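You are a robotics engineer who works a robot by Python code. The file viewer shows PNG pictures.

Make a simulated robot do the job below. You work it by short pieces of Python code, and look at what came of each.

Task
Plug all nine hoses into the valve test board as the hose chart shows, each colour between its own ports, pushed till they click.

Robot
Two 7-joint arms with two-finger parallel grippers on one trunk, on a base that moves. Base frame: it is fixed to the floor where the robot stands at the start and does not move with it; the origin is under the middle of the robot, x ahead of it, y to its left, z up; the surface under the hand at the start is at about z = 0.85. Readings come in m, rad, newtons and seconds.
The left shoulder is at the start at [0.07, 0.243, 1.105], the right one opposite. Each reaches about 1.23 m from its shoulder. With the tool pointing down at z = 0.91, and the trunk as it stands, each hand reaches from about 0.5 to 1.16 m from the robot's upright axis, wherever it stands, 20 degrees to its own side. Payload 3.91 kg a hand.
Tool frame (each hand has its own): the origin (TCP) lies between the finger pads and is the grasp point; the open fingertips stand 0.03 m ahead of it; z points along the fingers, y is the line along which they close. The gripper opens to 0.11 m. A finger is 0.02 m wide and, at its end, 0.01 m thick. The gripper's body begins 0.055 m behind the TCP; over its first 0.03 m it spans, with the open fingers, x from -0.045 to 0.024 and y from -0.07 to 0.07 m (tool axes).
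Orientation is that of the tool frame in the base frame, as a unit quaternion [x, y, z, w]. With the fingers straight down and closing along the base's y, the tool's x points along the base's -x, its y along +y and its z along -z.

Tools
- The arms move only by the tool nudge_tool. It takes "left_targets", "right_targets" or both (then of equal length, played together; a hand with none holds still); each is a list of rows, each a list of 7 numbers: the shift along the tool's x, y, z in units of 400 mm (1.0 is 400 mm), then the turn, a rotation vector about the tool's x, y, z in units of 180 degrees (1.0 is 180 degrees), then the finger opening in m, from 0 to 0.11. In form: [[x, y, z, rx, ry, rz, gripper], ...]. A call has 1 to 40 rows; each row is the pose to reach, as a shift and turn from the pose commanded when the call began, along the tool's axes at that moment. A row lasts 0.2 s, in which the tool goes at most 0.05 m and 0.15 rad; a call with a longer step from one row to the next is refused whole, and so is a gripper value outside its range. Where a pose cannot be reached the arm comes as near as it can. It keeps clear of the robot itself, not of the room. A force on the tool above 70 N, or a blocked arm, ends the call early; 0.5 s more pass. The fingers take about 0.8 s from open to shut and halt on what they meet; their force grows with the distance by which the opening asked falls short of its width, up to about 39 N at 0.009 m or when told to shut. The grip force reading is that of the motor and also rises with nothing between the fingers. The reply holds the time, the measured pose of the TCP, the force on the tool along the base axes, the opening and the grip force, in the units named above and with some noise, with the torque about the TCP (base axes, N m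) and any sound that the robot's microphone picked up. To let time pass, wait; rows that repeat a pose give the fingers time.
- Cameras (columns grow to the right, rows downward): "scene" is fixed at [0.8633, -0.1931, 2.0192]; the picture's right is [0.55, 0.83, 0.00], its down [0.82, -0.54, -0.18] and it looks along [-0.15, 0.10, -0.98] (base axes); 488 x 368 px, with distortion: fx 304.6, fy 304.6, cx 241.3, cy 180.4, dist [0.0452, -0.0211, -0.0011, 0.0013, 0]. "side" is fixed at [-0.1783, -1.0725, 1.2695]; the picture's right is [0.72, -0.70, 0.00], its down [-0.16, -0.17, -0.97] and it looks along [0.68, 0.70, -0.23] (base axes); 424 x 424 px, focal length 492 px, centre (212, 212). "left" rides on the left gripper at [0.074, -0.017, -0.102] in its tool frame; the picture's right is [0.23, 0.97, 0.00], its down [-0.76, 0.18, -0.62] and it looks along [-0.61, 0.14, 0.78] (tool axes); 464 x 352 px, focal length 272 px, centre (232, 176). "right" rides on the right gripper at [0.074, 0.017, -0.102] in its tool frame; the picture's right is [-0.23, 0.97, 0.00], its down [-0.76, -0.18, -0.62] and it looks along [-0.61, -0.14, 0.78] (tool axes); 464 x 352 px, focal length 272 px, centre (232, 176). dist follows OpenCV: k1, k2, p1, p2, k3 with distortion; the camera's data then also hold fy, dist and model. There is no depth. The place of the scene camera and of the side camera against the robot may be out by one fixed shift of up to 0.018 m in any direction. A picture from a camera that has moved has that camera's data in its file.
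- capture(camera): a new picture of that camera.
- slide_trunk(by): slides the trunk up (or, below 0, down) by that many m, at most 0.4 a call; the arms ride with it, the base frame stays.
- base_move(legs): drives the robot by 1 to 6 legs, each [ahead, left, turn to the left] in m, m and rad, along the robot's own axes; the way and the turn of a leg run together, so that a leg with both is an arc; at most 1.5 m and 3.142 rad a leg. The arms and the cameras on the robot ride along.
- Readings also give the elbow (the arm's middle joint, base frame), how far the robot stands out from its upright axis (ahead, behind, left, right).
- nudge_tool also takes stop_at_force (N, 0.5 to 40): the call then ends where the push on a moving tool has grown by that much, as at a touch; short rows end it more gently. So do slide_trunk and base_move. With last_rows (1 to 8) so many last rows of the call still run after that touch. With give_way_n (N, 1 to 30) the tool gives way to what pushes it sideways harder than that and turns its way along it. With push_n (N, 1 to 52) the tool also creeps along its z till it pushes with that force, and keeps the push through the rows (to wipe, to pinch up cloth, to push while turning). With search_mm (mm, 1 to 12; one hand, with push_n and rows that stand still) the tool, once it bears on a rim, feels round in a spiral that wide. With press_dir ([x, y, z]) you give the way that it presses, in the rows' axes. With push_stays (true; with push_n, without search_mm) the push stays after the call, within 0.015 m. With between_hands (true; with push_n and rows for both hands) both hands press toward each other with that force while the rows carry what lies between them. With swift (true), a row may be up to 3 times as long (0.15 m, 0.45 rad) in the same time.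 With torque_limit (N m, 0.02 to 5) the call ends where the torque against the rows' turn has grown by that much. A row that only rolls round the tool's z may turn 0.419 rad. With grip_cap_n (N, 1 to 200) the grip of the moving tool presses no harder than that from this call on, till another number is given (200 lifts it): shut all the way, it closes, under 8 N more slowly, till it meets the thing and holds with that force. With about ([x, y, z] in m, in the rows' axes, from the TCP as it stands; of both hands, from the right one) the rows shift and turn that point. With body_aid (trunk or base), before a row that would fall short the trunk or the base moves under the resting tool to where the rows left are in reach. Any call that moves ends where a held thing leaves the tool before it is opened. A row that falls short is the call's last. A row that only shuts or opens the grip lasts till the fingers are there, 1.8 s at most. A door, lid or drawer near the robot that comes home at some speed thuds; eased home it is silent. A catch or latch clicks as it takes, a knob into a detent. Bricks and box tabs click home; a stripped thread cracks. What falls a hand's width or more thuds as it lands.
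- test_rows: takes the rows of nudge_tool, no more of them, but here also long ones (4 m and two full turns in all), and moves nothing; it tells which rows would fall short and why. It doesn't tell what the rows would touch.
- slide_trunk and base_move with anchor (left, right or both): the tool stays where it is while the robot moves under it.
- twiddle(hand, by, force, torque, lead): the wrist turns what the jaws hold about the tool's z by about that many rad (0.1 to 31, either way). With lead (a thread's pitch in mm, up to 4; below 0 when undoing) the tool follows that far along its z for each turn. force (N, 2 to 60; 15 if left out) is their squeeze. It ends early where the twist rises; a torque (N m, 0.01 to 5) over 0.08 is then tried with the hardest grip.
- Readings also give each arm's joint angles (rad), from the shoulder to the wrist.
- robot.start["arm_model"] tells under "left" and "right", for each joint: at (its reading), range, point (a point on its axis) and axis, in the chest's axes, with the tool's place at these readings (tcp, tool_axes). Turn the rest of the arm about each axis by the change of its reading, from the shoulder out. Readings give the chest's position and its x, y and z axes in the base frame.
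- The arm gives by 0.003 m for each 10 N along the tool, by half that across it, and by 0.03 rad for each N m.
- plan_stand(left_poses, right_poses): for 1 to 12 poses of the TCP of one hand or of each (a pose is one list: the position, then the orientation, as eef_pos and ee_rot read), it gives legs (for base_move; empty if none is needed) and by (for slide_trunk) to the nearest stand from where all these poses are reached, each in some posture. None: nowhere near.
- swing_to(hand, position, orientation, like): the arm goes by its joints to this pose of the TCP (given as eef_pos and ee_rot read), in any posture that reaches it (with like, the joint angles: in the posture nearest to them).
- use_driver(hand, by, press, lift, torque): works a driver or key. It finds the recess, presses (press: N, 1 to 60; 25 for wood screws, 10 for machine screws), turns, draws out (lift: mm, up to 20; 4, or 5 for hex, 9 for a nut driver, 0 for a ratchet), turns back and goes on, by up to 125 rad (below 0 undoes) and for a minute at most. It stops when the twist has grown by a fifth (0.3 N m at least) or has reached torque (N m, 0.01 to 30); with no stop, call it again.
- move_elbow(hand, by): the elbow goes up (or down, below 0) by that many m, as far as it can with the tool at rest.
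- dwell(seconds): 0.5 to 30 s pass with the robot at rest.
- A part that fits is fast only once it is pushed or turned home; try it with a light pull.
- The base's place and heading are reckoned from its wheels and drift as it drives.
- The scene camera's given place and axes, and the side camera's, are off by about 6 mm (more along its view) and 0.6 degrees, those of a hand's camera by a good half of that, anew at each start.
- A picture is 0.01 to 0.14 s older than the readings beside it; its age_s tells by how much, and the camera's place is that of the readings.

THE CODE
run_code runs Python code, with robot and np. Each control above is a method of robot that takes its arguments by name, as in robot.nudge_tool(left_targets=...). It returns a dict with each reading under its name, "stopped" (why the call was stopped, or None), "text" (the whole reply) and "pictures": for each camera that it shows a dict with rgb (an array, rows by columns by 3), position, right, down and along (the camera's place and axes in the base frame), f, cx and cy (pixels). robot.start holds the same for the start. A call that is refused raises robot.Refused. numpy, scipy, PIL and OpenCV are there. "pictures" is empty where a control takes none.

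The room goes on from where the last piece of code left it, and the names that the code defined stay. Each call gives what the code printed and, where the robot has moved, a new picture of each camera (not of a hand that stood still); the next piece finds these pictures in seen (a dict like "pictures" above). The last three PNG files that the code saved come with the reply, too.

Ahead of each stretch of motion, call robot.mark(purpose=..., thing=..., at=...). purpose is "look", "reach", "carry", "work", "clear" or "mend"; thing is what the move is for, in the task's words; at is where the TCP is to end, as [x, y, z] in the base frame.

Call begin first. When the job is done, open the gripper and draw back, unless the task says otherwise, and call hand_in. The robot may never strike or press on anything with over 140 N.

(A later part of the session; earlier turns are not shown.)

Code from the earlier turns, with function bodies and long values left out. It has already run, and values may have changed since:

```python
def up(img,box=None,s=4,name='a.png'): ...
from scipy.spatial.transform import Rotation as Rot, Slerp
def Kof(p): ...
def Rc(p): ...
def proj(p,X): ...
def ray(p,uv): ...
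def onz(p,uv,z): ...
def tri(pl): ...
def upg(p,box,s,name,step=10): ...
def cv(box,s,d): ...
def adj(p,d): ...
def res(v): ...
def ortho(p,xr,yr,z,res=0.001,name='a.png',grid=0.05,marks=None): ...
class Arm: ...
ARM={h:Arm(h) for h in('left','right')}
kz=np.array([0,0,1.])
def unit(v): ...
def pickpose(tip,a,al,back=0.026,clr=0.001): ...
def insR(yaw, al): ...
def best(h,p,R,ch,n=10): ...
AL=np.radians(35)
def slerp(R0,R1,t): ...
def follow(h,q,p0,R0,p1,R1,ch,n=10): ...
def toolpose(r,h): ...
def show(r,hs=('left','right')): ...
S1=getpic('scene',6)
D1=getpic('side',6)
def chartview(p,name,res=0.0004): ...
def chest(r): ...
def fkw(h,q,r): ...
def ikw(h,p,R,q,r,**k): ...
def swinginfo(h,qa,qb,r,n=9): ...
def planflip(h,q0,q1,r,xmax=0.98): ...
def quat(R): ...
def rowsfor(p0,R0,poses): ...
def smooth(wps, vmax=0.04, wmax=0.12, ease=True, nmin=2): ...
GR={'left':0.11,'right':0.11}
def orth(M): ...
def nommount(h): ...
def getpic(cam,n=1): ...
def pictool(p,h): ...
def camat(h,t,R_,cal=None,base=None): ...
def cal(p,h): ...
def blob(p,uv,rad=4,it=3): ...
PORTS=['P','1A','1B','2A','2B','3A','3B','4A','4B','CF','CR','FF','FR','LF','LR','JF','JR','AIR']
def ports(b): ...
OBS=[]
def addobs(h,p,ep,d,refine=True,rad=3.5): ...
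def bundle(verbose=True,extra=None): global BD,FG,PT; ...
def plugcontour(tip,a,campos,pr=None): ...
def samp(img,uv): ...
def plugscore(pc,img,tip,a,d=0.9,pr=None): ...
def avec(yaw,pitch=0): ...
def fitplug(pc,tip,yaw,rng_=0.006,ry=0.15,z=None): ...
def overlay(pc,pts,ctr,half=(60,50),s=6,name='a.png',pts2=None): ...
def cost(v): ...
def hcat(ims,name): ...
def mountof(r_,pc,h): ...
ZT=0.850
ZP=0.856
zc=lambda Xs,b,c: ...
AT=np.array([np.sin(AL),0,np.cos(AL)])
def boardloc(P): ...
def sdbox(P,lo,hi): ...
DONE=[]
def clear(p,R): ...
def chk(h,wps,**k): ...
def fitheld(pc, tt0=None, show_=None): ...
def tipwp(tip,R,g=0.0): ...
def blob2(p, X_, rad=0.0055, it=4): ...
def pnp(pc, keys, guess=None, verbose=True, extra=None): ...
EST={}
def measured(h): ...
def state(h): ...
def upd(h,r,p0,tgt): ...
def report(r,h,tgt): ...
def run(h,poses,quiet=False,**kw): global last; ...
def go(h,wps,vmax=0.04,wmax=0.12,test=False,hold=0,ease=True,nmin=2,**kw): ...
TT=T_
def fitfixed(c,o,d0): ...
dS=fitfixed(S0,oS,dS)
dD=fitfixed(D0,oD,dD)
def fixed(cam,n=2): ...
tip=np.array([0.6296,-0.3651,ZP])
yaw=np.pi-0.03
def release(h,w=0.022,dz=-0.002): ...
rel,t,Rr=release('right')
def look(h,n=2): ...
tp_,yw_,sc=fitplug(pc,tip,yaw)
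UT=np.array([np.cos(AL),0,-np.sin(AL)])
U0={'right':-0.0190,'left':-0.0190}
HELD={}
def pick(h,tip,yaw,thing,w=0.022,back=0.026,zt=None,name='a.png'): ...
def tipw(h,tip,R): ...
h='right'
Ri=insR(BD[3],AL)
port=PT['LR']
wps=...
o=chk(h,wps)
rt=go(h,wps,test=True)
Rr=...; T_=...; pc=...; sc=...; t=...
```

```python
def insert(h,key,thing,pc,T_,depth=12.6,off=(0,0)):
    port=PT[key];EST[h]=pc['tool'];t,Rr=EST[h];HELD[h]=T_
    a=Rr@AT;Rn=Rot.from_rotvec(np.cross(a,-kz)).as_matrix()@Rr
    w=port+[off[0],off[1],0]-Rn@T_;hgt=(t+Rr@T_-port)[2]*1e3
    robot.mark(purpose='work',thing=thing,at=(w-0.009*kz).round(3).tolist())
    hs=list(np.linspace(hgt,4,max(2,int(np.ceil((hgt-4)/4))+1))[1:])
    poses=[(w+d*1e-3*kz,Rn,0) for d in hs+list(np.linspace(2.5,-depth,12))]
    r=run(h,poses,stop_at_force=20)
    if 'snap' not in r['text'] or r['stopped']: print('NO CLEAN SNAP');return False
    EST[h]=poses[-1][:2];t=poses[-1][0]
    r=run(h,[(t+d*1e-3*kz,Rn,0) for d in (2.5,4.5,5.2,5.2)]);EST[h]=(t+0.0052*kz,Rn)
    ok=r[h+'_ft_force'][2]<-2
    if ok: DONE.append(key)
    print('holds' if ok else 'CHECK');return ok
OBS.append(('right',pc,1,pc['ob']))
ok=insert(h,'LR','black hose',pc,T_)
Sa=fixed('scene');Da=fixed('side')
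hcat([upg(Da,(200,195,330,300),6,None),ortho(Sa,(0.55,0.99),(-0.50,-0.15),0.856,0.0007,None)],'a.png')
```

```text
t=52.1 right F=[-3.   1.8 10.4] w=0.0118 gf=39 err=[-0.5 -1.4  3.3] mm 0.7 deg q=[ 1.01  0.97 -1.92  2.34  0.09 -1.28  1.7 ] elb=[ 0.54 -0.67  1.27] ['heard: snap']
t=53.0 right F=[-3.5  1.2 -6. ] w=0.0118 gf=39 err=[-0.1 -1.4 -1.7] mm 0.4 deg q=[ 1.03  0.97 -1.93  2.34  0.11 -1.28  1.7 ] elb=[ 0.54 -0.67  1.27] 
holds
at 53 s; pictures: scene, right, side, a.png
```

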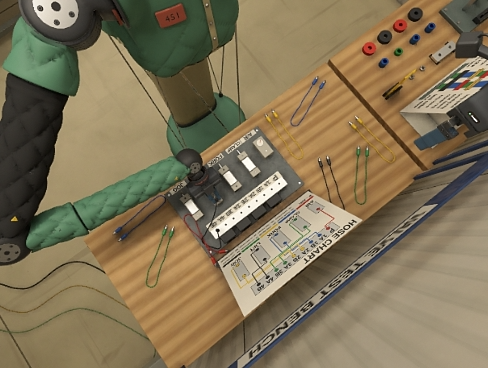

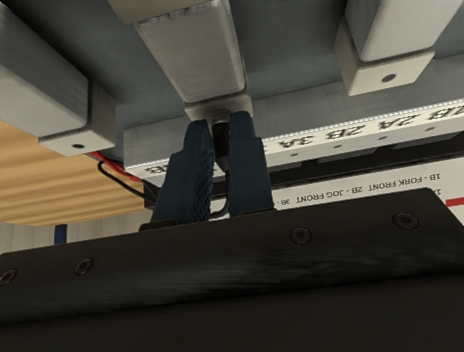

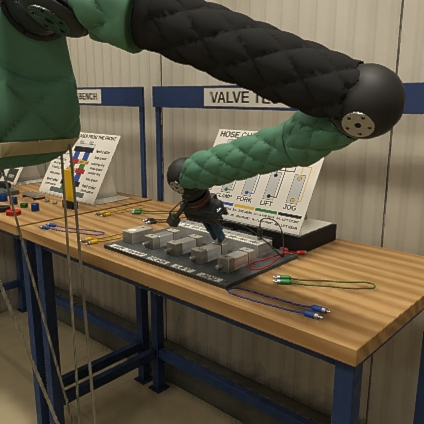

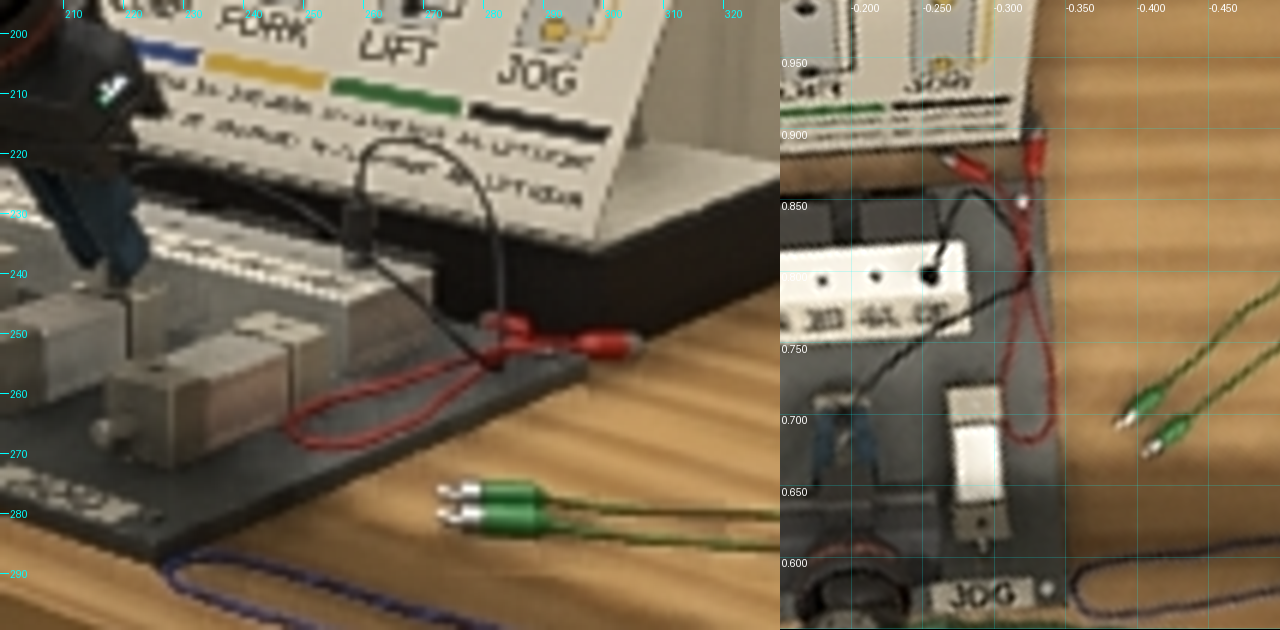

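```python
Sa=fixed('scene',4);ortho(Sa,(0.45,1.08),(0.05,0.56),0.856,0.0007,'a.png')
PL2={'yF':((0.728,0.43),(-1,-0.1)),'gL':((0.842,0.40),(-0.77,0.64)),'kL':((0.787,0.245),(-0.94,0.33)),'yN':((0.513,0.177),(-1,0)),'bL':((0.505,0.425),(-0.45,0.89)),
 'gR':((0.685,-0.392),(-0.6,0.8)),'bR':((0.603,-0.588),(0.14,-1)),'rX':((0.6,-0.45),(-1,0))}
QI={'left':np.array([1.05,0.7,-1.9,2.2,0.15,-1.4,1.6]),'right':np.array([1.05,0.97,-1.92,2.3,0.14,-1.3,1.6])}
for by in(-0.3,-0.15,0,0.15,0.3):
  for h in('left','right'):
    ch=np.array([0.215,by,1.448]);A=ARM[h];s=''
    pi=np.array([0.68,by+(0.1 if h=='left' else -0.1),0.98]);q,e=A.ik(pi-ch,Ri,QI[h],ns=0.15)
    for k,(tp,a) in PL2.items():
        if abs(tp[1]-by)>0.62: continue
        p,R=pickpose(tp,a,AL);q1,m,e=follow(h,q,pi,Ri,p,R,ch,8)
        s+=' %s:%.2f%s'%(k,A.margin(q1),'!' if e>2e-3 else ' ')
    print('%5.2f %-5s'%(by,h),s)
```

```text
-0.30 left   kL:0.13  yN:0.31  gR:0.14  bR:0.41  rX:0.43 
-0.30 right  kL:0.03! yN:0.03! gR:0.71  bR:0.06  rX:0.39 
-0.15 left   yF:0.15  gL:0.14  kL:0.15  yN:0.37  bL:0.10  gR:0.03  bR:0.21  rX:0.34 
-0.15 right  yF:0.03! gL:0.03! kL:0.09  yN:0.32  bL:0.15  gR:0.71  bR:0.03  rX:0.33 
 0.00 left   yF:0.22  gL:0.14  kL:0.18  yN:0.43  bL:0.08  gR:0.03! bR:0.03  rX:0.03!
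 0.00 right  yF:0.03! gL:0.19  kL:0.42  yN:0.49  bL:0.40  gR:0.61  bR:0.18  rX:0.26 
 0.15 left   yF:0.28  gL:0.14  kL:0.19  yN:0.48  bL:0.17  gR:0.03! rX:0.03!
 0.15 right  yF:0.24  gL:0.49  kL:0.41  yN:0.49  bL:0.59  gR:0.46  rX:0.21 
 0.30 left   yF:0.33  gL:0.12  kL:0.17  yN:0.49  bL:0.24 
 0.30 right  yF:0.29  gL:0.55  kL:0.38  yN:0.45  bL:0.44
at 53 s; pictures: a.png
```

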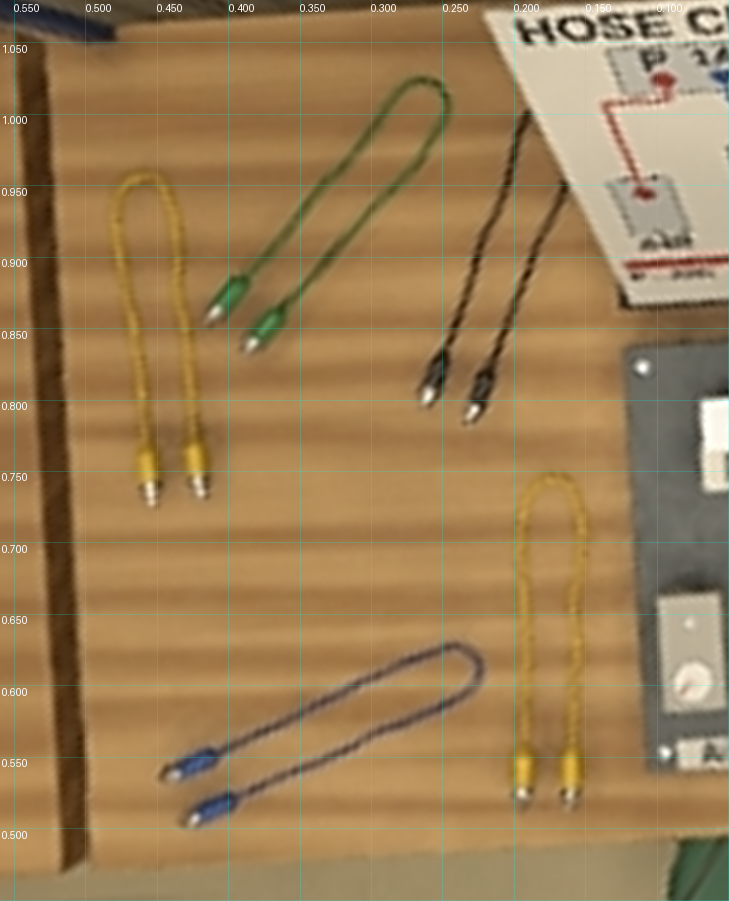

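```python
for by in(-0.1,-0.2,-0.28,-0.36):
  for h,k,tp,a in(('left','gR',(0.70,-0.382),(-0.59,0.81)),('left','bR',(0.62,-0.586),(0.14,-1)),('right','bR',(0.586,-0.59),(0.14,-1)),('right','bR2',(0.57,-0.56),(-0.3,-0.95))):
    ch=np.array([0.215,by,1.448]);A=ARM[h]
    pi=np.array([0.68,-0.2 if h=='left' else -0.3,0.98]);q,e=A.ik(pi-ch,Ri,QI[h],ns=0.15)
    p,R=pickpose(tp,a,AL);q1,m,e=follow(h,q,pi,Ri,p,R,ch,12)
    P_=A.fk(q1)[2]+ch
    print(by,h,k,'%.2f'%A.margin(q1),'!' if e>2e-3 else '',q1.round(2),'elb',P_[3].round(2),'wr',P_[5].round(2))
```

```text
-0.1 left gR 0.03 ! [ 1.07 -0.37 -1.95  0.89  1.73 -1.98  0.47] elb [ 0.7  -0.08  1.21] wr [ 0.81 -0.53  0.99]
-0.1 left bR 0.16  [-0.08 -0.25 -0.86  1.62  0.37 -0.98  2.4 ] elb [ 0.26 -0.02  0.93] wr [ 0.59 -0.39  0.99]
-0.1 right bR 0.03  [ 0.91  1.08 -2.01  2.19  0.39 -1.98 -0.23] elb [ 0.49 -0.8   1.26] wr [ 0.56 -0.39  0.99]
-0.1 right bR2 0.05  [ 1.05  0.98 -2.06  2.1   0.9  -1.96  0.16] elb [ 0.55 -0.77  1.27] wr [ 0.63 -0.37  0.99]
-0.2 left gR 0.07  [ 1.15 -0.23 -2.03  1.11  1.81 -1.93  0.51] elb [ 0.75 -0.11  1.22] wr [ 0.82 -0.54  0.99]
-0.2 left bR 0.27  [-0.15 -0.13 -0.77  1.79  0.46 -1.06  2.32] elb [ 0.22 -0.05  0.92] wr [ 0.59 -0.39  0.99]
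-0.2 right bR 0.03  [ 1.18  0.75 -2.34  2.19  0.73 -1.98  0.12] elb [ 0.65 -0.79  1.27] wr [ 0.56 -0.39  0.99]
-0.2 right bR2 0.11  [ 1.19  0.72 -2.23  2.09  1.14 -1.9   0.4 ] elb [ 0.66 -0.78  1.27] wr [ 0.63 -0.37  0.99]
-0.28 left gR 0.13  [ 1.2  -0.09 -2.06  1.29  1.81 -1.88  0.54] elb [ 0.77 -0.12  1.24] wr [ 0.82 -0.54  0.99]
-0.28 left bR 0.36  [-0.2  -0.04 -0.7   1.91  0.54 -1.11  2.27] elb [ 0.2  -0.08  0.91] wr [ 0.59 -0.39  0.99]
-0.28 right bR 0.06  [ 1.24  0.52 -2.4   2.16  0.94 -1.94  0.3 ] elb [ 0.72 -0.77  1.27] wr [ 0.56 -0.39  0.99]
-0.28 right bR2 0.16  [ 1.23  0.53 -2.28  2.05  1.3  -1.84  0.52] elb [ 0.72 -0.77  1.27] wr [ 0.63 -0.37  0.99]
-0.36 left gR 0.17  [ 1.23  0.04 -2.09  1.44  1.79 -1.84  0.55] elb [ 0.78 -0.12  1.26] wr [ 0.82 -0.54  0.99]
-0.36 left bR 0.48  [-0.22  0.08 -0.63  2.01  0.65 -1.13  2.24] elb [ 0.19 -0.1   0.91] wr [ 0.59 -0.39  0.99]
-0.36 right bR 0.13  [ 1.29  0.29 -2.43  2.1   1.15 -1.88  0.42] elb [ 0.77 -0.74  1.28] wr [ 0.56 -0.39  0.99]
-0.36 right bR2 0.20  [ 1.25  0.35 -2.29  1.99  1.44 -1.8   0.6 ] elb [ 0.76 -0.76  1.27] wr [ 0.63 -0.37  0.99]
at 53 s; pictures: none, as the robot has not moved
```

```python
Sx=adj(S1,dS);Dx=adj(D1,dD)
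hcat([upg(Sx,(330,0,488,200),4.5,None,20),upg(Dx,(0,110,170,260),5,None,20)],'a.png')
ortho(Sx,(0.40,1.10),(0.4,1.1),0.85,0.001,'b.png')
```

```text
at 53 s; pictures: a.png, b.png
```

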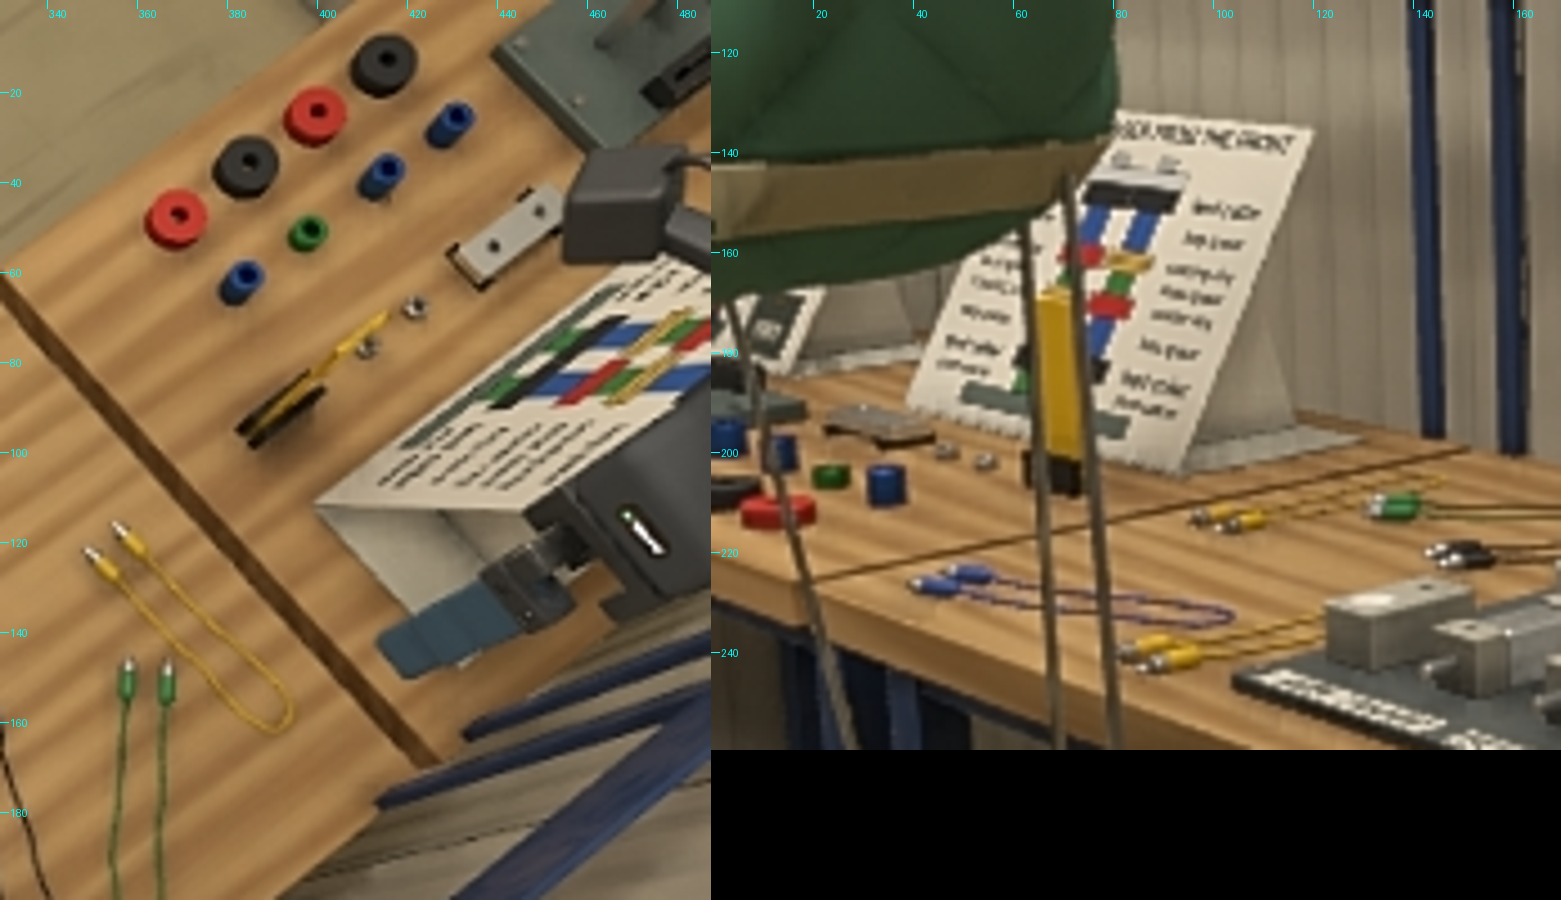

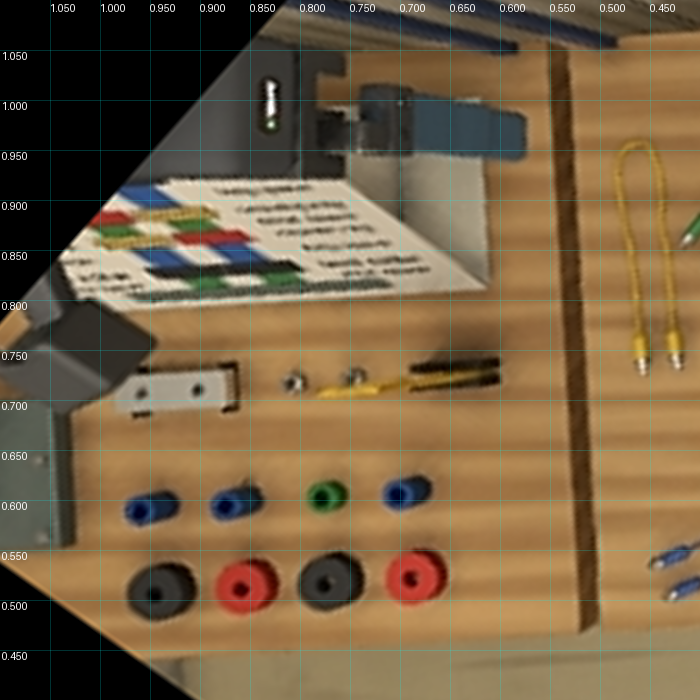

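```python
def letgo(h,thing,up_=0.06,back=0.045,w=0.022,more=[]):
    rel,t,Rr=release(h,w)
    wp=[(t-back*Rr[:,2]+0.005*kz,Rr,w),(t-back*Rr[:,2]+up_*kz,Rr,w)]+list(more)
    robot.mark(purpose='clear',thing=thing,at=wp[-1][0].round(3).tolist())
    ps=rel+smooth([rel[-1],wp[0]],vmax=0.02,ease=False)+smooth(wp,vmax=0.035,ease=False)
    return run(h,ps,)
r=letgo('right','black hose',0.07)
robot.mark(purpose='reach',thing='blue hose',at=(state('right')[0]+[0,0.15,0]).round(3).tolist())
r=robot.base_move(legs=[[0,0.15,0]]);last=r;EST.clear();show(r);print(r['robot x, y, heading'],r['chest position'])
R10=getpic('right',3);pc=pnp(look('right',3),[k for k in PORTS if k not in DONE])
overlay(pc,list(PT.values()),(232,120),(232,120),2.5,'a.png')
```

```text
t=55.6 right F=[ 0.3  0.2 -0.3] w=0.0214 gf=0 err=[ 0.3 -2.  -8.9] mm 0.2 deg q=[ 1.12  1.03 -1.89  2.53  0.22 -1.41  1.67] elb=[ 0.54 -0.69  1.31] ['right hand out of reach, approached as far as the arm can: row 9 (row 9: joint 4 at its end (1 is at the shoulder); short by 0.009 m and 0.0 rad)']
t=57.6 stopped=None
 left p=[0.9041 0.358  1.5556] F=[0.6 0.8 1.2] w=0.1097 gf=0.1 q=[ 1.72  0.78 -1.19  1.83 -1.33  2.01 -2.01] elb=[0.67 0.74 1.53]
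 right p=[ 0.6629 -0.0464  1.0329] F=[-1.   0.6  0.1] w=0.0214 gf=0.0 q=[ 1.11  1.03 -1.89  2.53  0.21 -1.41  1.67] elb=[ 0.53 -0.54  1.31]
[0.1946, 0.1474, 0.002] [0.2043, 0.1493, 1.4525]
    P [-2.  -0.6] 5.6 117 
    1A [-1.9 -0.6] 5.8 115 
    1B [-1.9 -0.5] 5.7 118 
    2A [-1.9 -0.4] 5.3 124 REJ
    2B [-2.1 -0.2] 5.6 114 
    3A [-2.1  0. ] 5.8 100 
    3B [-2.1  0.3] 5.7 103 
    4A [-2.1  0.6] 5.3 108 REJ
    FR [-1.4 -0.6] 6.2 122 
  pnp d [ 0.8  1.   0.2 -1.7 -3.1 -2.2] sd [0.3 0.3 0.3] res 0.4
at 58 s; pictures: scene, right, left, side, a.png
```

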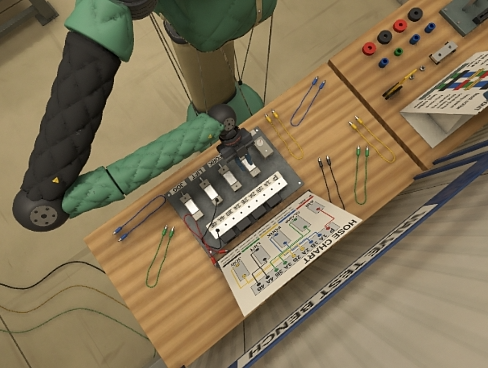

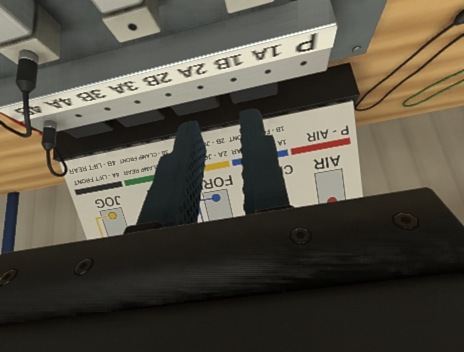

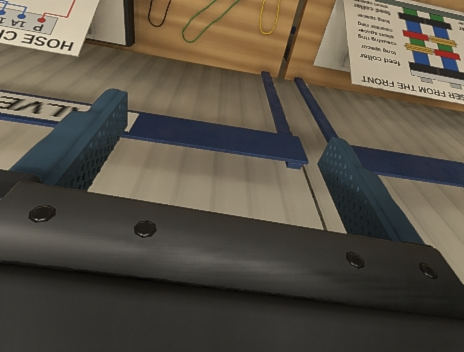

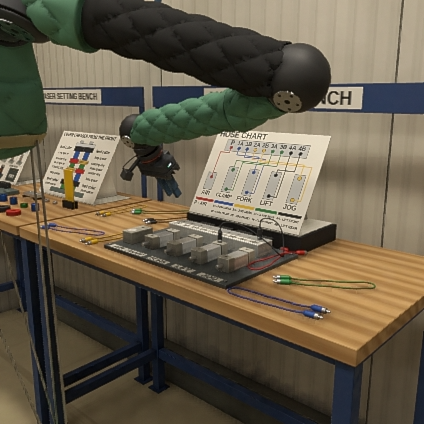

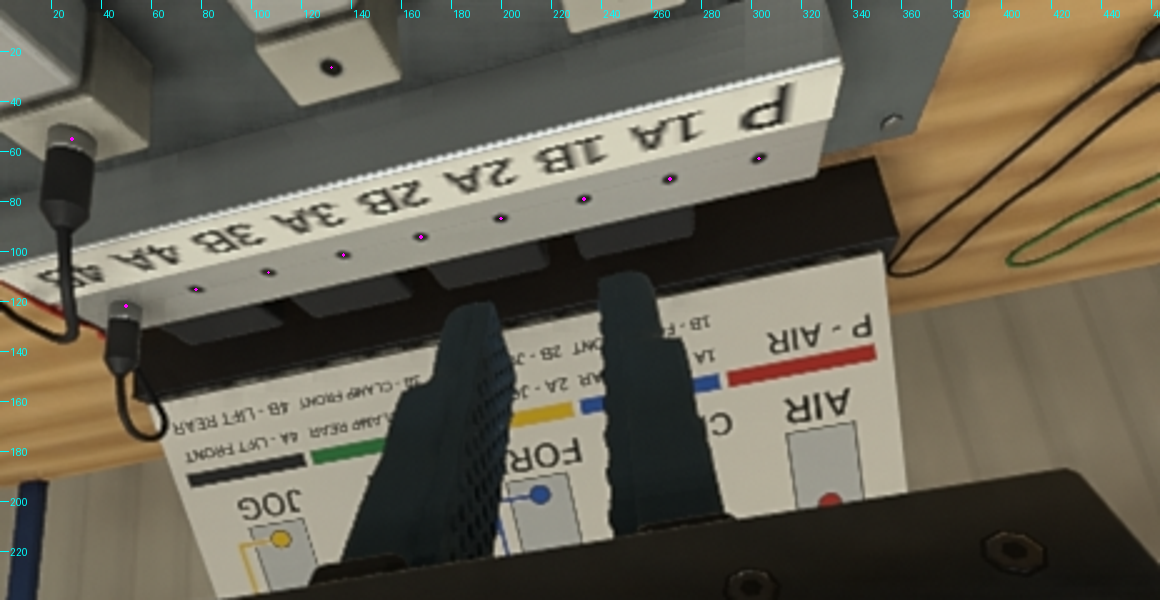

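```python
def chk(h,wps,**k):
    ps=smooth([(*state(h),GR[h])]+wps,**k);o={}
    for p,R,g in ps:
        for a,b in clear(p,R).items(): o[a]=min(o.get(a,9),b)
        fp=p+np.array([[x,y,0.03] for x in(-0.01,0.01) for y in(-0.025,0.025)])@R.T
        o['tipbench']=min(o.get('tipbench',9),fp[:,2].min()-ZT)
    print('clear',{a:round(float(b),3) for a,b in o.items() if b<0.03});return o
def safe_go(h,wps,purpose,thing,minc=0.004,**k):
    o=chk(h,wps);rt=go(h,wps,test=True)
    if min(o.values())>minc and 'every row is in reach' in rt['text']:
        robot.mark(purpose=purpose,thing=thing,at=np.round(wps[-1][0],3).tolist());return go(h,wps,**k)
    print('NOT MOVED');return None
def seeplug(h,tip,yaw,rng_=0.008,ry=0.2,name='a.png'):
    pc=look(h);tp_,yw_,sc=fitplug(pc,tip,yaw,rng_,ry);print('plug',tp_.round(4),round(np.degrees(yw_),1),round(sc,1))
    overlay(pc,plugcontour(tp_,avec(yw_),pc['position'])[0],proj(pc,tp_-0.022*avec(yw_)),(70,50),4,name);return tp_,yw_
def pregrasp(tip,yaw,hgt=0.045,w=0.024):
    p,R=pickpose(tip,avec(yaw),AL,clr=0);a=avec(yaw)
    return [(p-0.02*a+(hgt+0.05)*kz,R,w),(p-0.012*a+hgt*kz,R,w)]
h='right';tip=np.array([0.535,0.447,ZP]);yaw=np.arctan2(0.92,-0.39)
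t,Rr=state(h);pg=pregrasp(tip,yaw)
wps=[(np.array([0.63,0.17,1.03]),slerp(Rr,pg[0][1],0.55),0.024)]+pg
r=safe_go(h,wps,'reach','blue hose')
if r: tip,yaw=seeplug(h,tip,yaw)
```

```text
clear {}
test 19 every row is in reach
t=62.4 right F=[ 0.  -0.4  0.3] w=0.0238 gf=0 err=[ 3.4 -1.6  0.8] mm 0.1 deg q=[ 0.59  0.36 -1.46  1.96  1.15 -0.82  2.48] elb=[ 0.56 -0.25  1.03] 
plug [0.5314 0.4489 0.856 ] 114.3 7.6
at 62 s; pictures: scene, right, side, a.png
```

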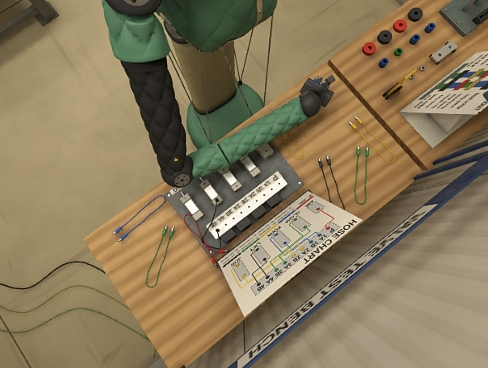

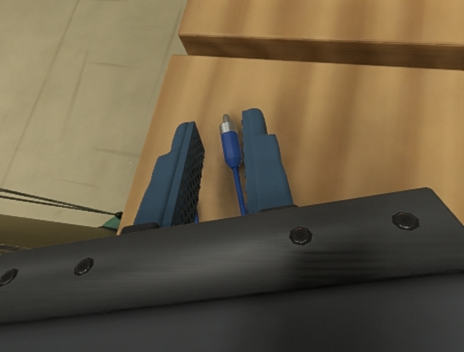

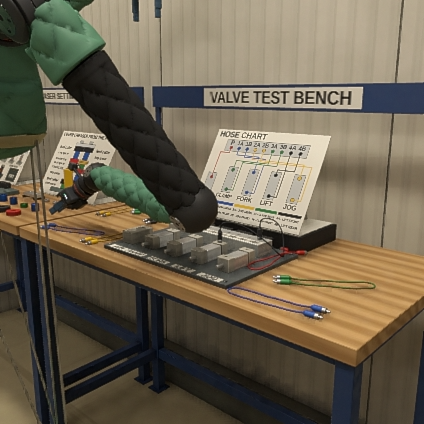

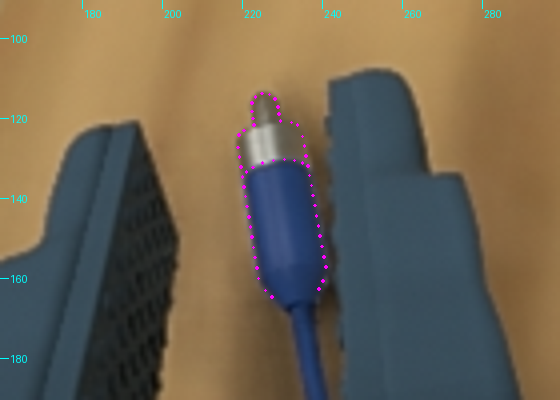

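```python
def simarm(h,q,poses,r=None,ns=0.0):
    r=r or last;out=[]
    t0,R0_,_=fkw(h,q,r);s0,S0_=poses[0][:2];dt=t0-s0
    for p,R,g in poses[1:]:
        q,e=ikw(h,p+dt,R,q,r,it=25,mg=0.0,ns=ns);P_=fkw(h,q,r)[2];out.append((q.copy(),e,P_[3],P_[5]))
    return out
ps=[(t,Rr,0)]+smooth([(t,Rr,0)]+wps)
for ns in(0,0.01,0.03):
    o=simarm(h,np.array([1.11,1.03,-1.89,2.53,0.21,-1.41,1.67]),ps,ns=ns);print(ns,o[-1][0].round(2),o[-1][2].round(2))
print(last['right_joint angles'])
robot.mark(purpose='reach',thing='blue hose',at=state(h)[0].round(3).tolist())
r=robot.move_elbow(hand='right',by=0.17);last=r;show(r,['right']);print(r['text'].split('\n')[-2:])
tip,yaw=seeplug(h,tip,yaw,0.004,0.1,None)
```

```text
0 [ 0.59  0.35 -1.47  1.95  1.15 -0.82  2.48] [ 0.56 -0.24  1.02]
0.01 [ 0.47  0.33 -1.34  1.95  1.12 -0.92  2.42] [ 0.51 -0.23  0.99]
0.03 [ 0.34  0.29 -1.2   1.95  1.08 -1.05  2.34] [ 0.45 -0.22  0.96]
[0.59, 0.358, -1.461, 1.955, 1.154, -0.817, 2.475]
t=64.5 stopped=None
 right p=[0.5605 0.3939 0.9215] F=[ 0.1 -0.1 -0.4] w=0.0238 gf=0.0 q=[ 1.05  0.3  -1.95  1.96  1.16 -0.38  2.81] elb=[ 0.71 -0.22  1.18]
['chest position: [0.2068, 0.1511, 1.4524]', 'chest axes: [[1.0, -0.0009, -0.0094], [0.0009, 1.0, -0.0023], [0.0094, 0.0023, 1.0]]']
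plug [0.5305 0.4483 0.856 ] 114.5 7.3
at 64 s; pictures: scene, side
```

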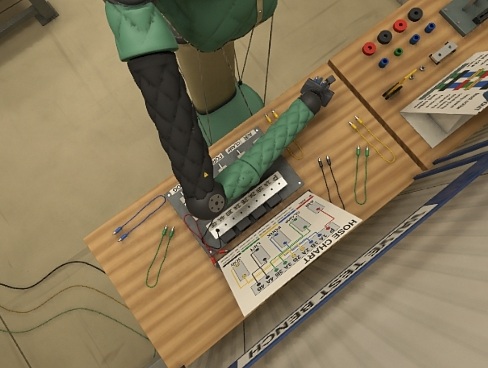

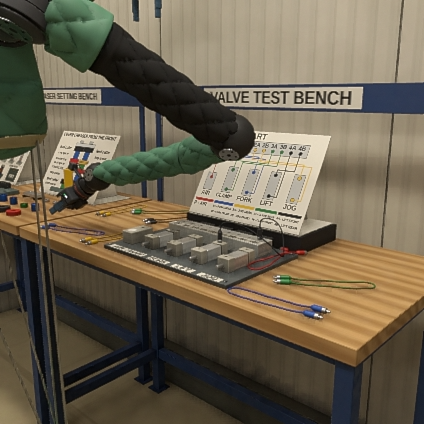

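```python
def linkclear(sh,el,wr):
    s=np.linspace(0,1,9)[:,None];P=np.vstack([el+(wr-el)*s,sh+(el-sh)*s]);rad=np.r_[np.linspace(0.075,0.055,9),np.full(9,0.08)];B=boardloc(P)
    o={'Lbench':(sdbox(B,(-0.285,-0.58,0.8),(0.30,2,ZT))-rad).min(),'Lboard':(sdbox(B,(-0.19,-0.19,0.8),(0.05,0.21,0.90))-rad).min(),'Lhoses':(sdbox(B,(-0.17,-0.19,0.8),(0.02,0.19,0.96))-rad).min()}
    o['Lchart']=(np.maximum(sdbox(B,(0.075,-0.22,0.8),(0.27,0.22,1.17)),((B[:,2]-0.902)*0.5-(B[:,0]-0.085)*0.866))-rad).min()
    o['Lbanner']=(sdbox(B,(0.285,-0.7,1.22),(0.5,0.8,1.32))-rad).min()
    o['Lnext']=min((sdbox(P,(0.70,0.60,0.8),(0.76,0.70,1.02))-rad).min(),(np.maximum(sdbox(P,(0.80,0.60,0.8),(1.05,1.1,1.17)),(P[:,2]-0.85)*0.5-(P[:,0]-0.80)*0.866)-rad).min())
    return o
def chkposes(h,ps,q=None,verbose=True):
    o={};q=np.array(last[h+'_joint angles']) if q is None else q
    for p,R,g in ps:
        for a,b in clear(p,R).items(): o[a]=min(o.get(a,9),b)
        fp=p+np.array([[x,y,0.03] for x in(-0.01,0.01) for y in(-0.025,0.025)])@R.T
        o['tipbench']=min(o.get('tipbench',9),fp[:,2].min()-ZT)
    sim=simarm(h,q,ps);sh=fkw(h,q,last)[2][1]
    for qq,e,el,wr in sim:
        for a,b in linkclear(sh,el,wr).items(): o[a]=min(o.get(a,9),b)
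    mg=[np.minimum(s[0]-ARM[h].lo,ARM[h].hi-s[0]) for s in sim];mm=np.min(mg,0)
    if verbose: print(h,'clear',{a:round(float(b),3) for a,b in o.items() if b<0.03},'jmargin %.2f j%d'%(mm.min(),mm.argmin()+1),'ikerr %.4f'%max(s[1] for s in sim),'end',sim[-1][0].round(2),'elb',sim[-1][2].round(2),'min elb z %.2f'%min(s[2][2] for s in sim))
    chkposes.sim=sim;return o
def chk(h,wps,start=None,q=None,**k):
    s0=start or (*state(h),GR[h]);return chkposes(h,[s0]+smooth([s0]+wps,**k),q)
p,R=pickpose(tip,avec(yaw),AL,clr=0.0);chk(h,[(p,R,0.022)])
ok=pick(h,tip,yaw,'blue hose');print(ok)
```

```text
right clear {'bench': 0.02, 'tipbench': 0.0} jmargin 0.22 j7 ikerr 0.0002 end [ 1.03  0.24 -2.01  1.87  1.23 -0.32  2.72] elb [ 0.72 -0.19  1.17] min elb z 1.17
t=68.2 right F=[-0.5 -0.2  0. ] w=0.0220 gf=0 err=[ 0.8 -0.3  4.5] mm 0.3 deg q=[ 0.96  0.27 -1.92  1.87  1.23 -0.4   2.65] elb=[ 0.69 -0.21  1.14] ["stopped in row 16 (right hand): the force on the tool changed by as much as was asked; the commanded pose now lies on the row's line, as far along as the tool got"]
  touch at -0.4 mm
t=70.2 right F=[ 0.1 -0.7  0.7] w=0.0117 gf=39 err=[ 0.7 -0.6  0.4] mm 0.2 deg q=[ 0.95  0.27 -1.92  1.87  1.23 -0.4   2.65] elb=[ 0.69 -0.21  1.14] 
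  held [10.6  0.5 48.3] s=45.6 [0.574 0.002 0.819] 6.8
True
at 70 s; pictures: scene, right, side, a.png
```

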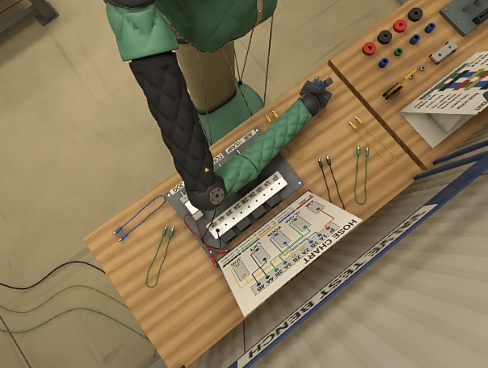

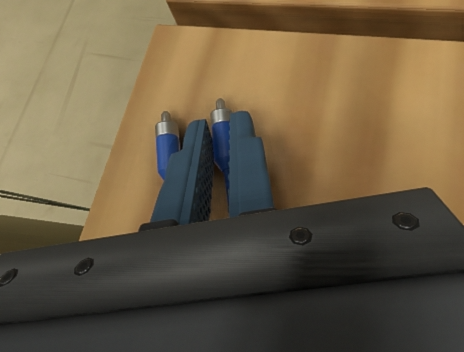

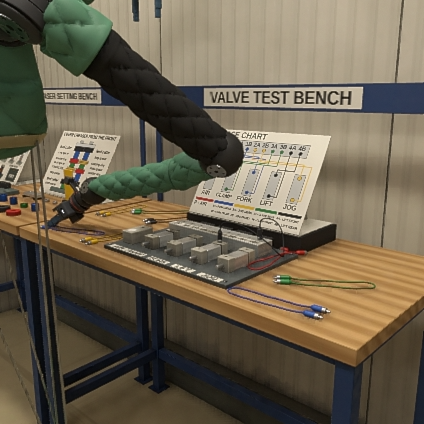

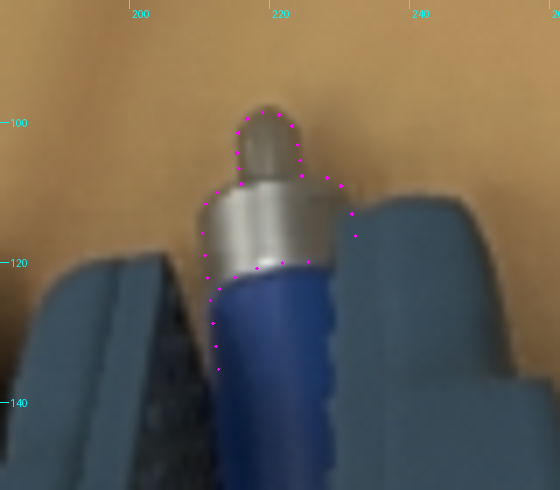

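```python
from scipy.spatial.distance import cdist
HS=[(x,y,z,0.026) for y in(-0.047,-0.02,0.02,0.047) for z in(-0.078,-0.11) for x in(0,)]+[(-0.022,0,-0.078,0.03),(-0.022,0,-0.11,0.03),(0.088,0,-0.118,0.035),(0,0,-0.15,0.05),(0,0,-0.19,0.06),(0,0,-0.03,0.028),(0,0,0.015,0.022)]
HS=np.array(HS)
def spheres(h,q):
    t,R,P=fkw(h,q,last);s=np.linspace(0,1,9)[:,None]
    return np.vstack([t+HS[:,:3]@R.T,P[3]+(P[5]-P[3])*s,P[1]+(P[3]-P[1])*s[3:]]),np.r_[HS[:,3],np.linspace(0.075,0.055,9),np.full(6,0.08)]
def armgap(ql,qr):
    a,ra=spheres('left',ql);b,rb=spheres('right',qr);return float((cdist(a,b)-ra[:,None]-rb[None]).min())
def downR(yaw): # tool straight down, camera side toward yaw
    x=avec(yaw);return np.array([x,np.cross(-kz,x),-kz]).T
t,Rr=state('right');Rw=downR(np.radians(100))
wpF=[(t+[0.015,0,0.03],Rr,0),(np.array([0.69,0.345,0.935]),slerp(Rr,Rw,0.5),0),(np.array([0.785,0.21,0.94]),Rw,0)]
chk('right',wpF);qF=chkposes.sim[-1][0]
tip2=np.array([0.499,0.431,ZP]);yaw2=np.radians(116)
pg=pregrasp(tip2,yaw2);p,R=pickpose(tip2,avec(yaw2),AL)
for like in([1.05,0.99,-2.11,2.14,1.03,-1.92,0.36],[1.3,0.7,-2.3,2.14,1.3,-1.9,0.5]):
    qN,e=ikw('left',pg[1][0],R,like,last,ns=0.1);print(qN.round(2),e,fkw('left',qN,last)[2][[3,5]].round(2),'gap',armgap(qN,qF))
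    chk('left',[(p,R,0.02)],start=pg[1],q=qN);print(armgap(chkposes.sim[-1][0],qF))
```

```text
right clear {'bench': 0.02, 'tipbench': -0.0} jmargin 0.00 j7 ikerr 0.0001 end [ 1.32  0.38 -1.92  1.87  1.19 -1.23  3.  ] elb [ 0.76 -0.26  1.31] min elb z 1.15
[ 1.27  0.55 -2.28  2.16  1.44 -1.81  0.71] 5.458471087369456e-15 [[0.71 0.65 1.28]
 [0.59 0.24 1.03]] gap 0.05844495297033017
left clear {'bench': 0.021, 'tipbench': 0.001} jmargin 0.21 j6 ikerr 0.0002 end [ 1.22  0.54 -2.31  2.1   1.38 -1.77  0.69] elb [0.71 0.65 1.26] min elb z 1.26
0.06305895639024903
[ 1.27  0.55 -2.28  2.16  1.44 -1.81  0.71] 5.579353983851515e-15 [[0.72 0.65 1.29]
 [0.59 0.24 1.03]] gap 0.05820320290244316
left clear {'bench': 0.021, 'tipbench': 0.001} jmargin 0.21 j6 ikerr 0.0002 end [ 1.22  0.54 -2.31  2.1   1.38 -1.77  0.69] elb [0.71 0.65 1.26] min elb z 1.26
0.06272977511407499
at 70 s; pictures: none, as the robot has not moved
```

```python
Rw=downR(np.radians(125))
wpF=[(t+[0.015,0,0.03],Rr,0),(np.array([0.69,0.345,0.935]),slerp(Rr,Rw,0.5),0),(np.array([0.79,0.20,0.94]),Rw,0)]
chk('right',wpF);qF=chkposes.sim[-1][0];print('gap',armgap(qN,qF))
r=safe_go('right',wpF,'carry','blue hose',minc=-0.002,vmax=0.03,wmax=0.10)
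Sa=fixed('scene',2);ortho(Sa,(0.45,0.95),(0.05,0.56),0.856,0.0007,'a.png')
q0=np.array(last['left_joint angles']);qF=np.array(last['right_joint angles'])
qN,e=ikw('left',pg[1][0]+0.03*kz,R,qN,last,ns=0.1)
qm=planflip('left',q0,qN,last,1.0);print(qm.round(2),np.round(swinginfo('left',q0,qm,last),2),np.round(swinginfo('left',qm,qN,last),2))
for qa,qb in((q0,qm),(qm,qN)):
  for s in np.linspace(0,1,6):
    q=qa+(qb-qa)*s;t_,R_,P=fkw('left',q,last);print(round(s,1),t_.round(2),'wrist',P[5].round(2),'elb',P[3].round(2),'z',R_[:,2].round(1),'gap %.2f'%armgap(q,qF),'%.2f'%min(linkclear(P[1],P[3],P[5]).values()))
```

```text
right clear {'bench': 0.02, 'tipbench': -0.0} jmargin 0.29 j7 ikerr 0.0000 end [ 1.48  0.32 -2.11  1.88  1.28 -1.06  2.61] elb [ 0.79 -0.23  1.38] min elb z 1.15
gap 0.03653746513937692
right clear {'bench': 0.02, 'tipbench': -0.0} jmargin 0.29 j7 ikerr 0.0000 end [ 1.48  0.32 -2.11  1.88  1.28 -1.06  2.61] elb [ 0.79 -0.23  1.38] min elb z 1.15
test 11 every row is in reach
t=73.6 right F=[ 0.7 -0.9 -0.1] w=0.0117 gf=39 err=[ 0.6 -0.8  2.5] mm 0.3 deg q=[ 1.49  0.32 -2.12  1.89  1.27 -1.06  2.63] elb=[ 0.78 -0.23  1.39] 
[ 1.91  1.12 -2.11  2.41  0.17 -0.25 -0.63] [0.11 0.94 0.   0.36] [ 0.13  0.87 -0.01  0.58]
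0.0 [0.9  0.36 1.56] wrist [0.9  0.36 1.75] elb [0.68 0.75 1.53] z [ 0.  0. -1.] gap 0.37 0.33
0.2 [0.85 0.28 1.5 ] wrist [0.88 0.35 1.67] elb [0.65 0.77 1.53] z [-0.2 -0.4 -0.9] gap 0.26 0.33
0.4 [0.8  0.23 1.47] wrist [0.85 0.36 1.59] elb [0.62 0.8  1.53] z [-0.3 -0.7 -0.7] gap 0.20 0.28
0.6 [0.78 0.2  1.45] wrist [0.82 0.38 1.52] elb [0.59 0.82 1.53] z [-0.2 -0.9 -0.4] gap 0.17 0.25
0.8 [0.8  0.21 1.41] wrist [0.77 0.4  1.45] elb [0.56 0.85 1.53] z [ 0.2 -1.  -0.2] gap 0.15 0.25
1.0 [0.8  0.27 1.33] wrist [0.71 0.42 1.39] elb [0.53 0.87 1.52] z [ 0.5 -0.8 -0.3] gap 0.11 0.29
0.0 [0.8  0.27 1.33] wrist [0.71 0.42 1.39] elb [0.53 0.87 1.52] z [ 0.5 -0.8 -0.3] gap 0.11 0.29
0.2 [0.82 0.27 1.21] wrist [0.71 0.38 1.32] elb [0.58 0.83 1.5 ] z [ 0.6 -0.6 -0.6] gap 0.02 0.26
0.4 [0.78 0.29 1.09] wrist [0.7  0.35 1.25] elb [0.63 0.8  1.47] z [ 0.4 -0.3 -0.9] gap -0.00 0.23
0.6 [0.7  0.32 1.  ] wrist [0.68 0.31 1.18] elb [0.68 0.75 1.42] z [ 0.1  0.1 -1. ] gap -0.02 0.22
0.8 [0.61 0.36 0.95] wrist [0.64 0.28 1.12] elb [0.71 0.7  1.37] z [-0.2  0.4 -0.9] gap 0.01 0.19
1.0 [0.52 0.38 0.95] wrist [0.59 0.24 1.06] elb [0.73 0.65 1.31] z [-0.4  0.7 -0.6] gap 0.04 0.14
at 74 s; pictures: scene, right, side, a.png
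```

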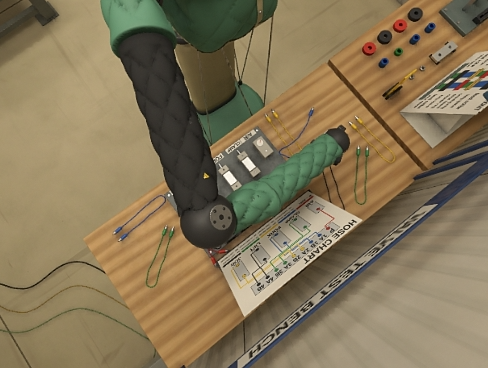

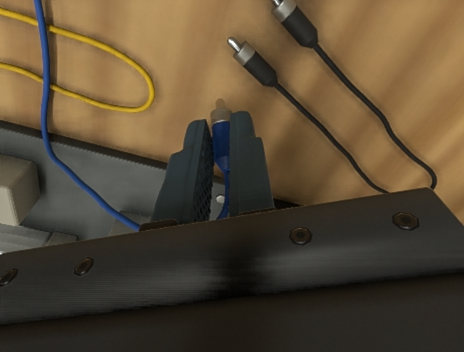

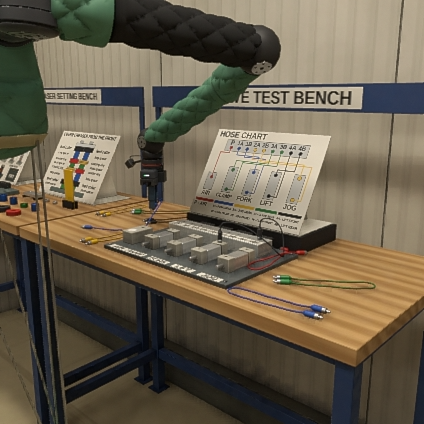

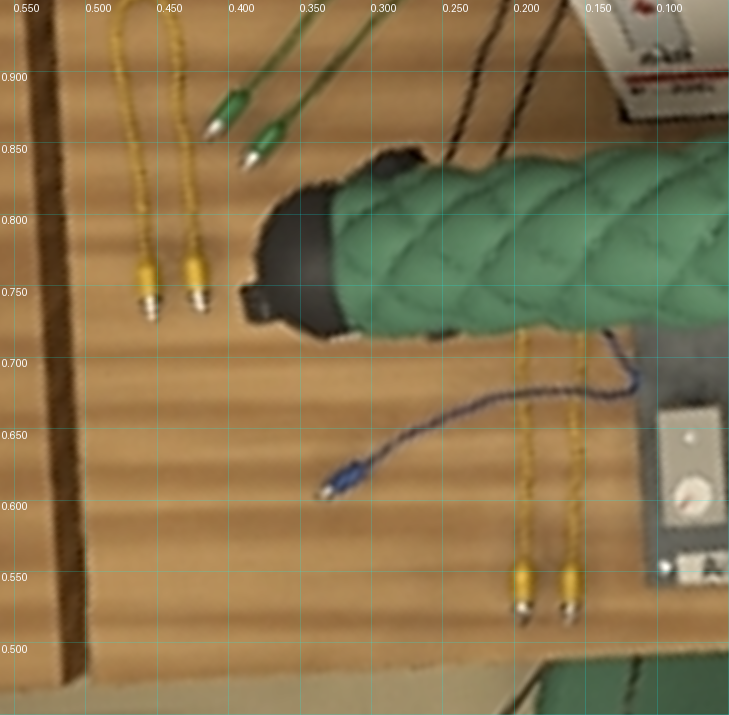

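```python
def aim(h,key,name='a.png'):
    pc=pnp(look(h),[k for k in PORTS if k not in DONE],verbose=False);t,Rr=pc['tool'];T_,aa,sc=fitheld(pc,HELD[h]);port=PT[key]
    res=max([np.abs(proj(pc,PT[k])-uv).max() for k,uv in pc['ob'].items()]+[0])
    print('seen',list(pc['ob']),'res %.2f'%res,'shift',((t-state(h)[0])*1e3).round(1),'held d',((T_-HELD[h])*1e3).round(1),aa.round(3),round(sc,1),'tip-port',((t+Rr@T_-port)*1e3).round(1))
    if name: overlay(pc,[port+0.0045*avec(a) for a in np.arange(12)*np.pi/6]+[t+Rr@T_]+[PT[k] for k in pc['ob']],(232,105),(150,105),3,name)
    return pc,T_
h='right';t,Rr=state(h);Ri=insR(BD[3],AL);port=PT['1A']
wps=[tipw(h,[0.775,0.13,0.935],slerp(Rr,Ri,0.5)),tipw(h,port+[0,0.025,0.035],Ri),tipw(h,port+[0,0,0.014],Ri)]
r=safe_go(h,wps,'carry','blue hose',vmax=0.03,wmax=0.10)
if r: pc,T_=aim(h,'1A')
```

```text
right clear {} jmargin 0.00 j3 ikerr 0.0001 end [ 1.69  0.52 -2.56  2.25  0.29 -1.12  2.26] elb [ 0.75 -0.34  1.48] min elb z 1.40
test 12 every row is in reach
t=77.0 right F=[0.1 0.3 0.5] w=0.0117 gf=39 err=[-1.1  0.5  0.2] mm 0.4 deg q=[ 1.37  0.77 -2.17  2.25  0.29 -1.24  1.86] elb=[ 0.66 -0.45  1.35] 
seen ['P', '1A', '1B', '2A', '2B', '3A'] res 0.08 shift [1.  0.5 0.7] held d [ 0.3 -0.1  0.5] [0.574 0.005 0.819] 6.2 tip-port [ 0.5  0.1 14.3]
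at 77 s; pictures: scene, right, side, a.png
```

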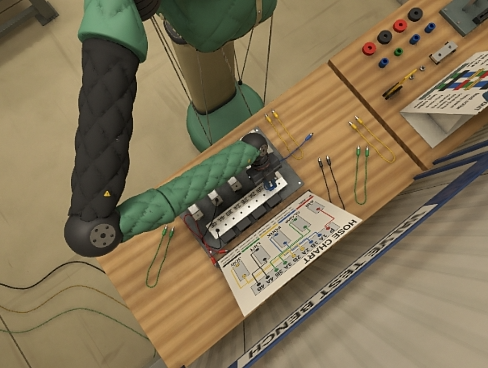

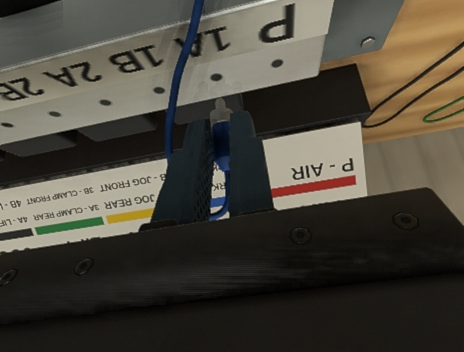

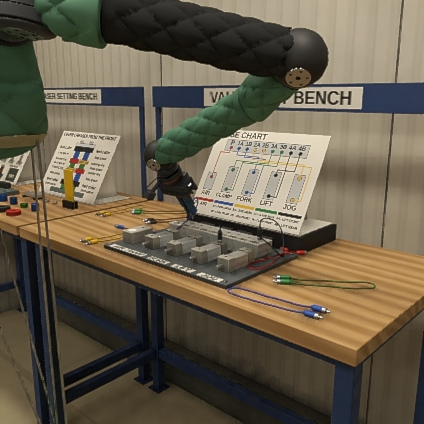

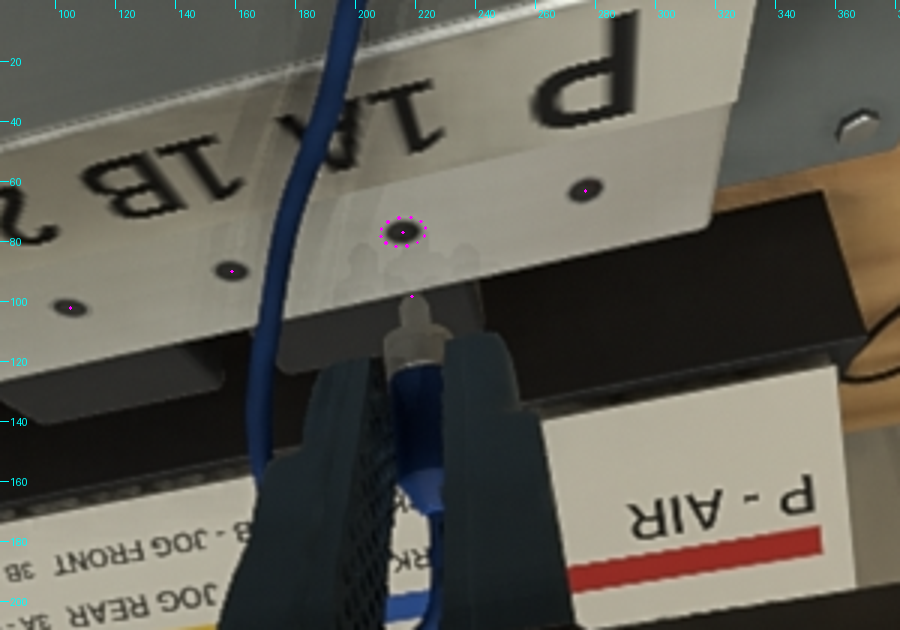

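```python
ok=insert(h,'1A','blue hose',pc,T_)
Sa=fixed('scene',2);Da=fixed('side',2);hcat([ortho(Sa,(0.45,0.95),(-0.15,0.50),0.856,0.0008,None),upg(Da,(90,170,230,260),5,None,20)],'a.png')
```

```text
t=80.6 right F=[ 1.4 -2.2  8.6] w=0.0117 gf=39 err=[-1.1 -0.9  2.6] mm 0.6 deg q=[ 1.33  0.77 -2.17  2.21  0.23 -1.22  1.88] elb=[ 0.66 -0.45  1.34] ['heard: snap']
t=81.5 right F=[ 1.9 -0.2 -5.5] w=0.0117 gf=39 err=[-0.7 -0.9 -2.4] mm 0.3 deg q=[ 1.33  0.77 -2.17  2.21  0.25 -1.22  1.88] elb=[ 0.66 -0.45  1.34] 
holds
at 82 s; pictures: scene, right, side, a.png
```

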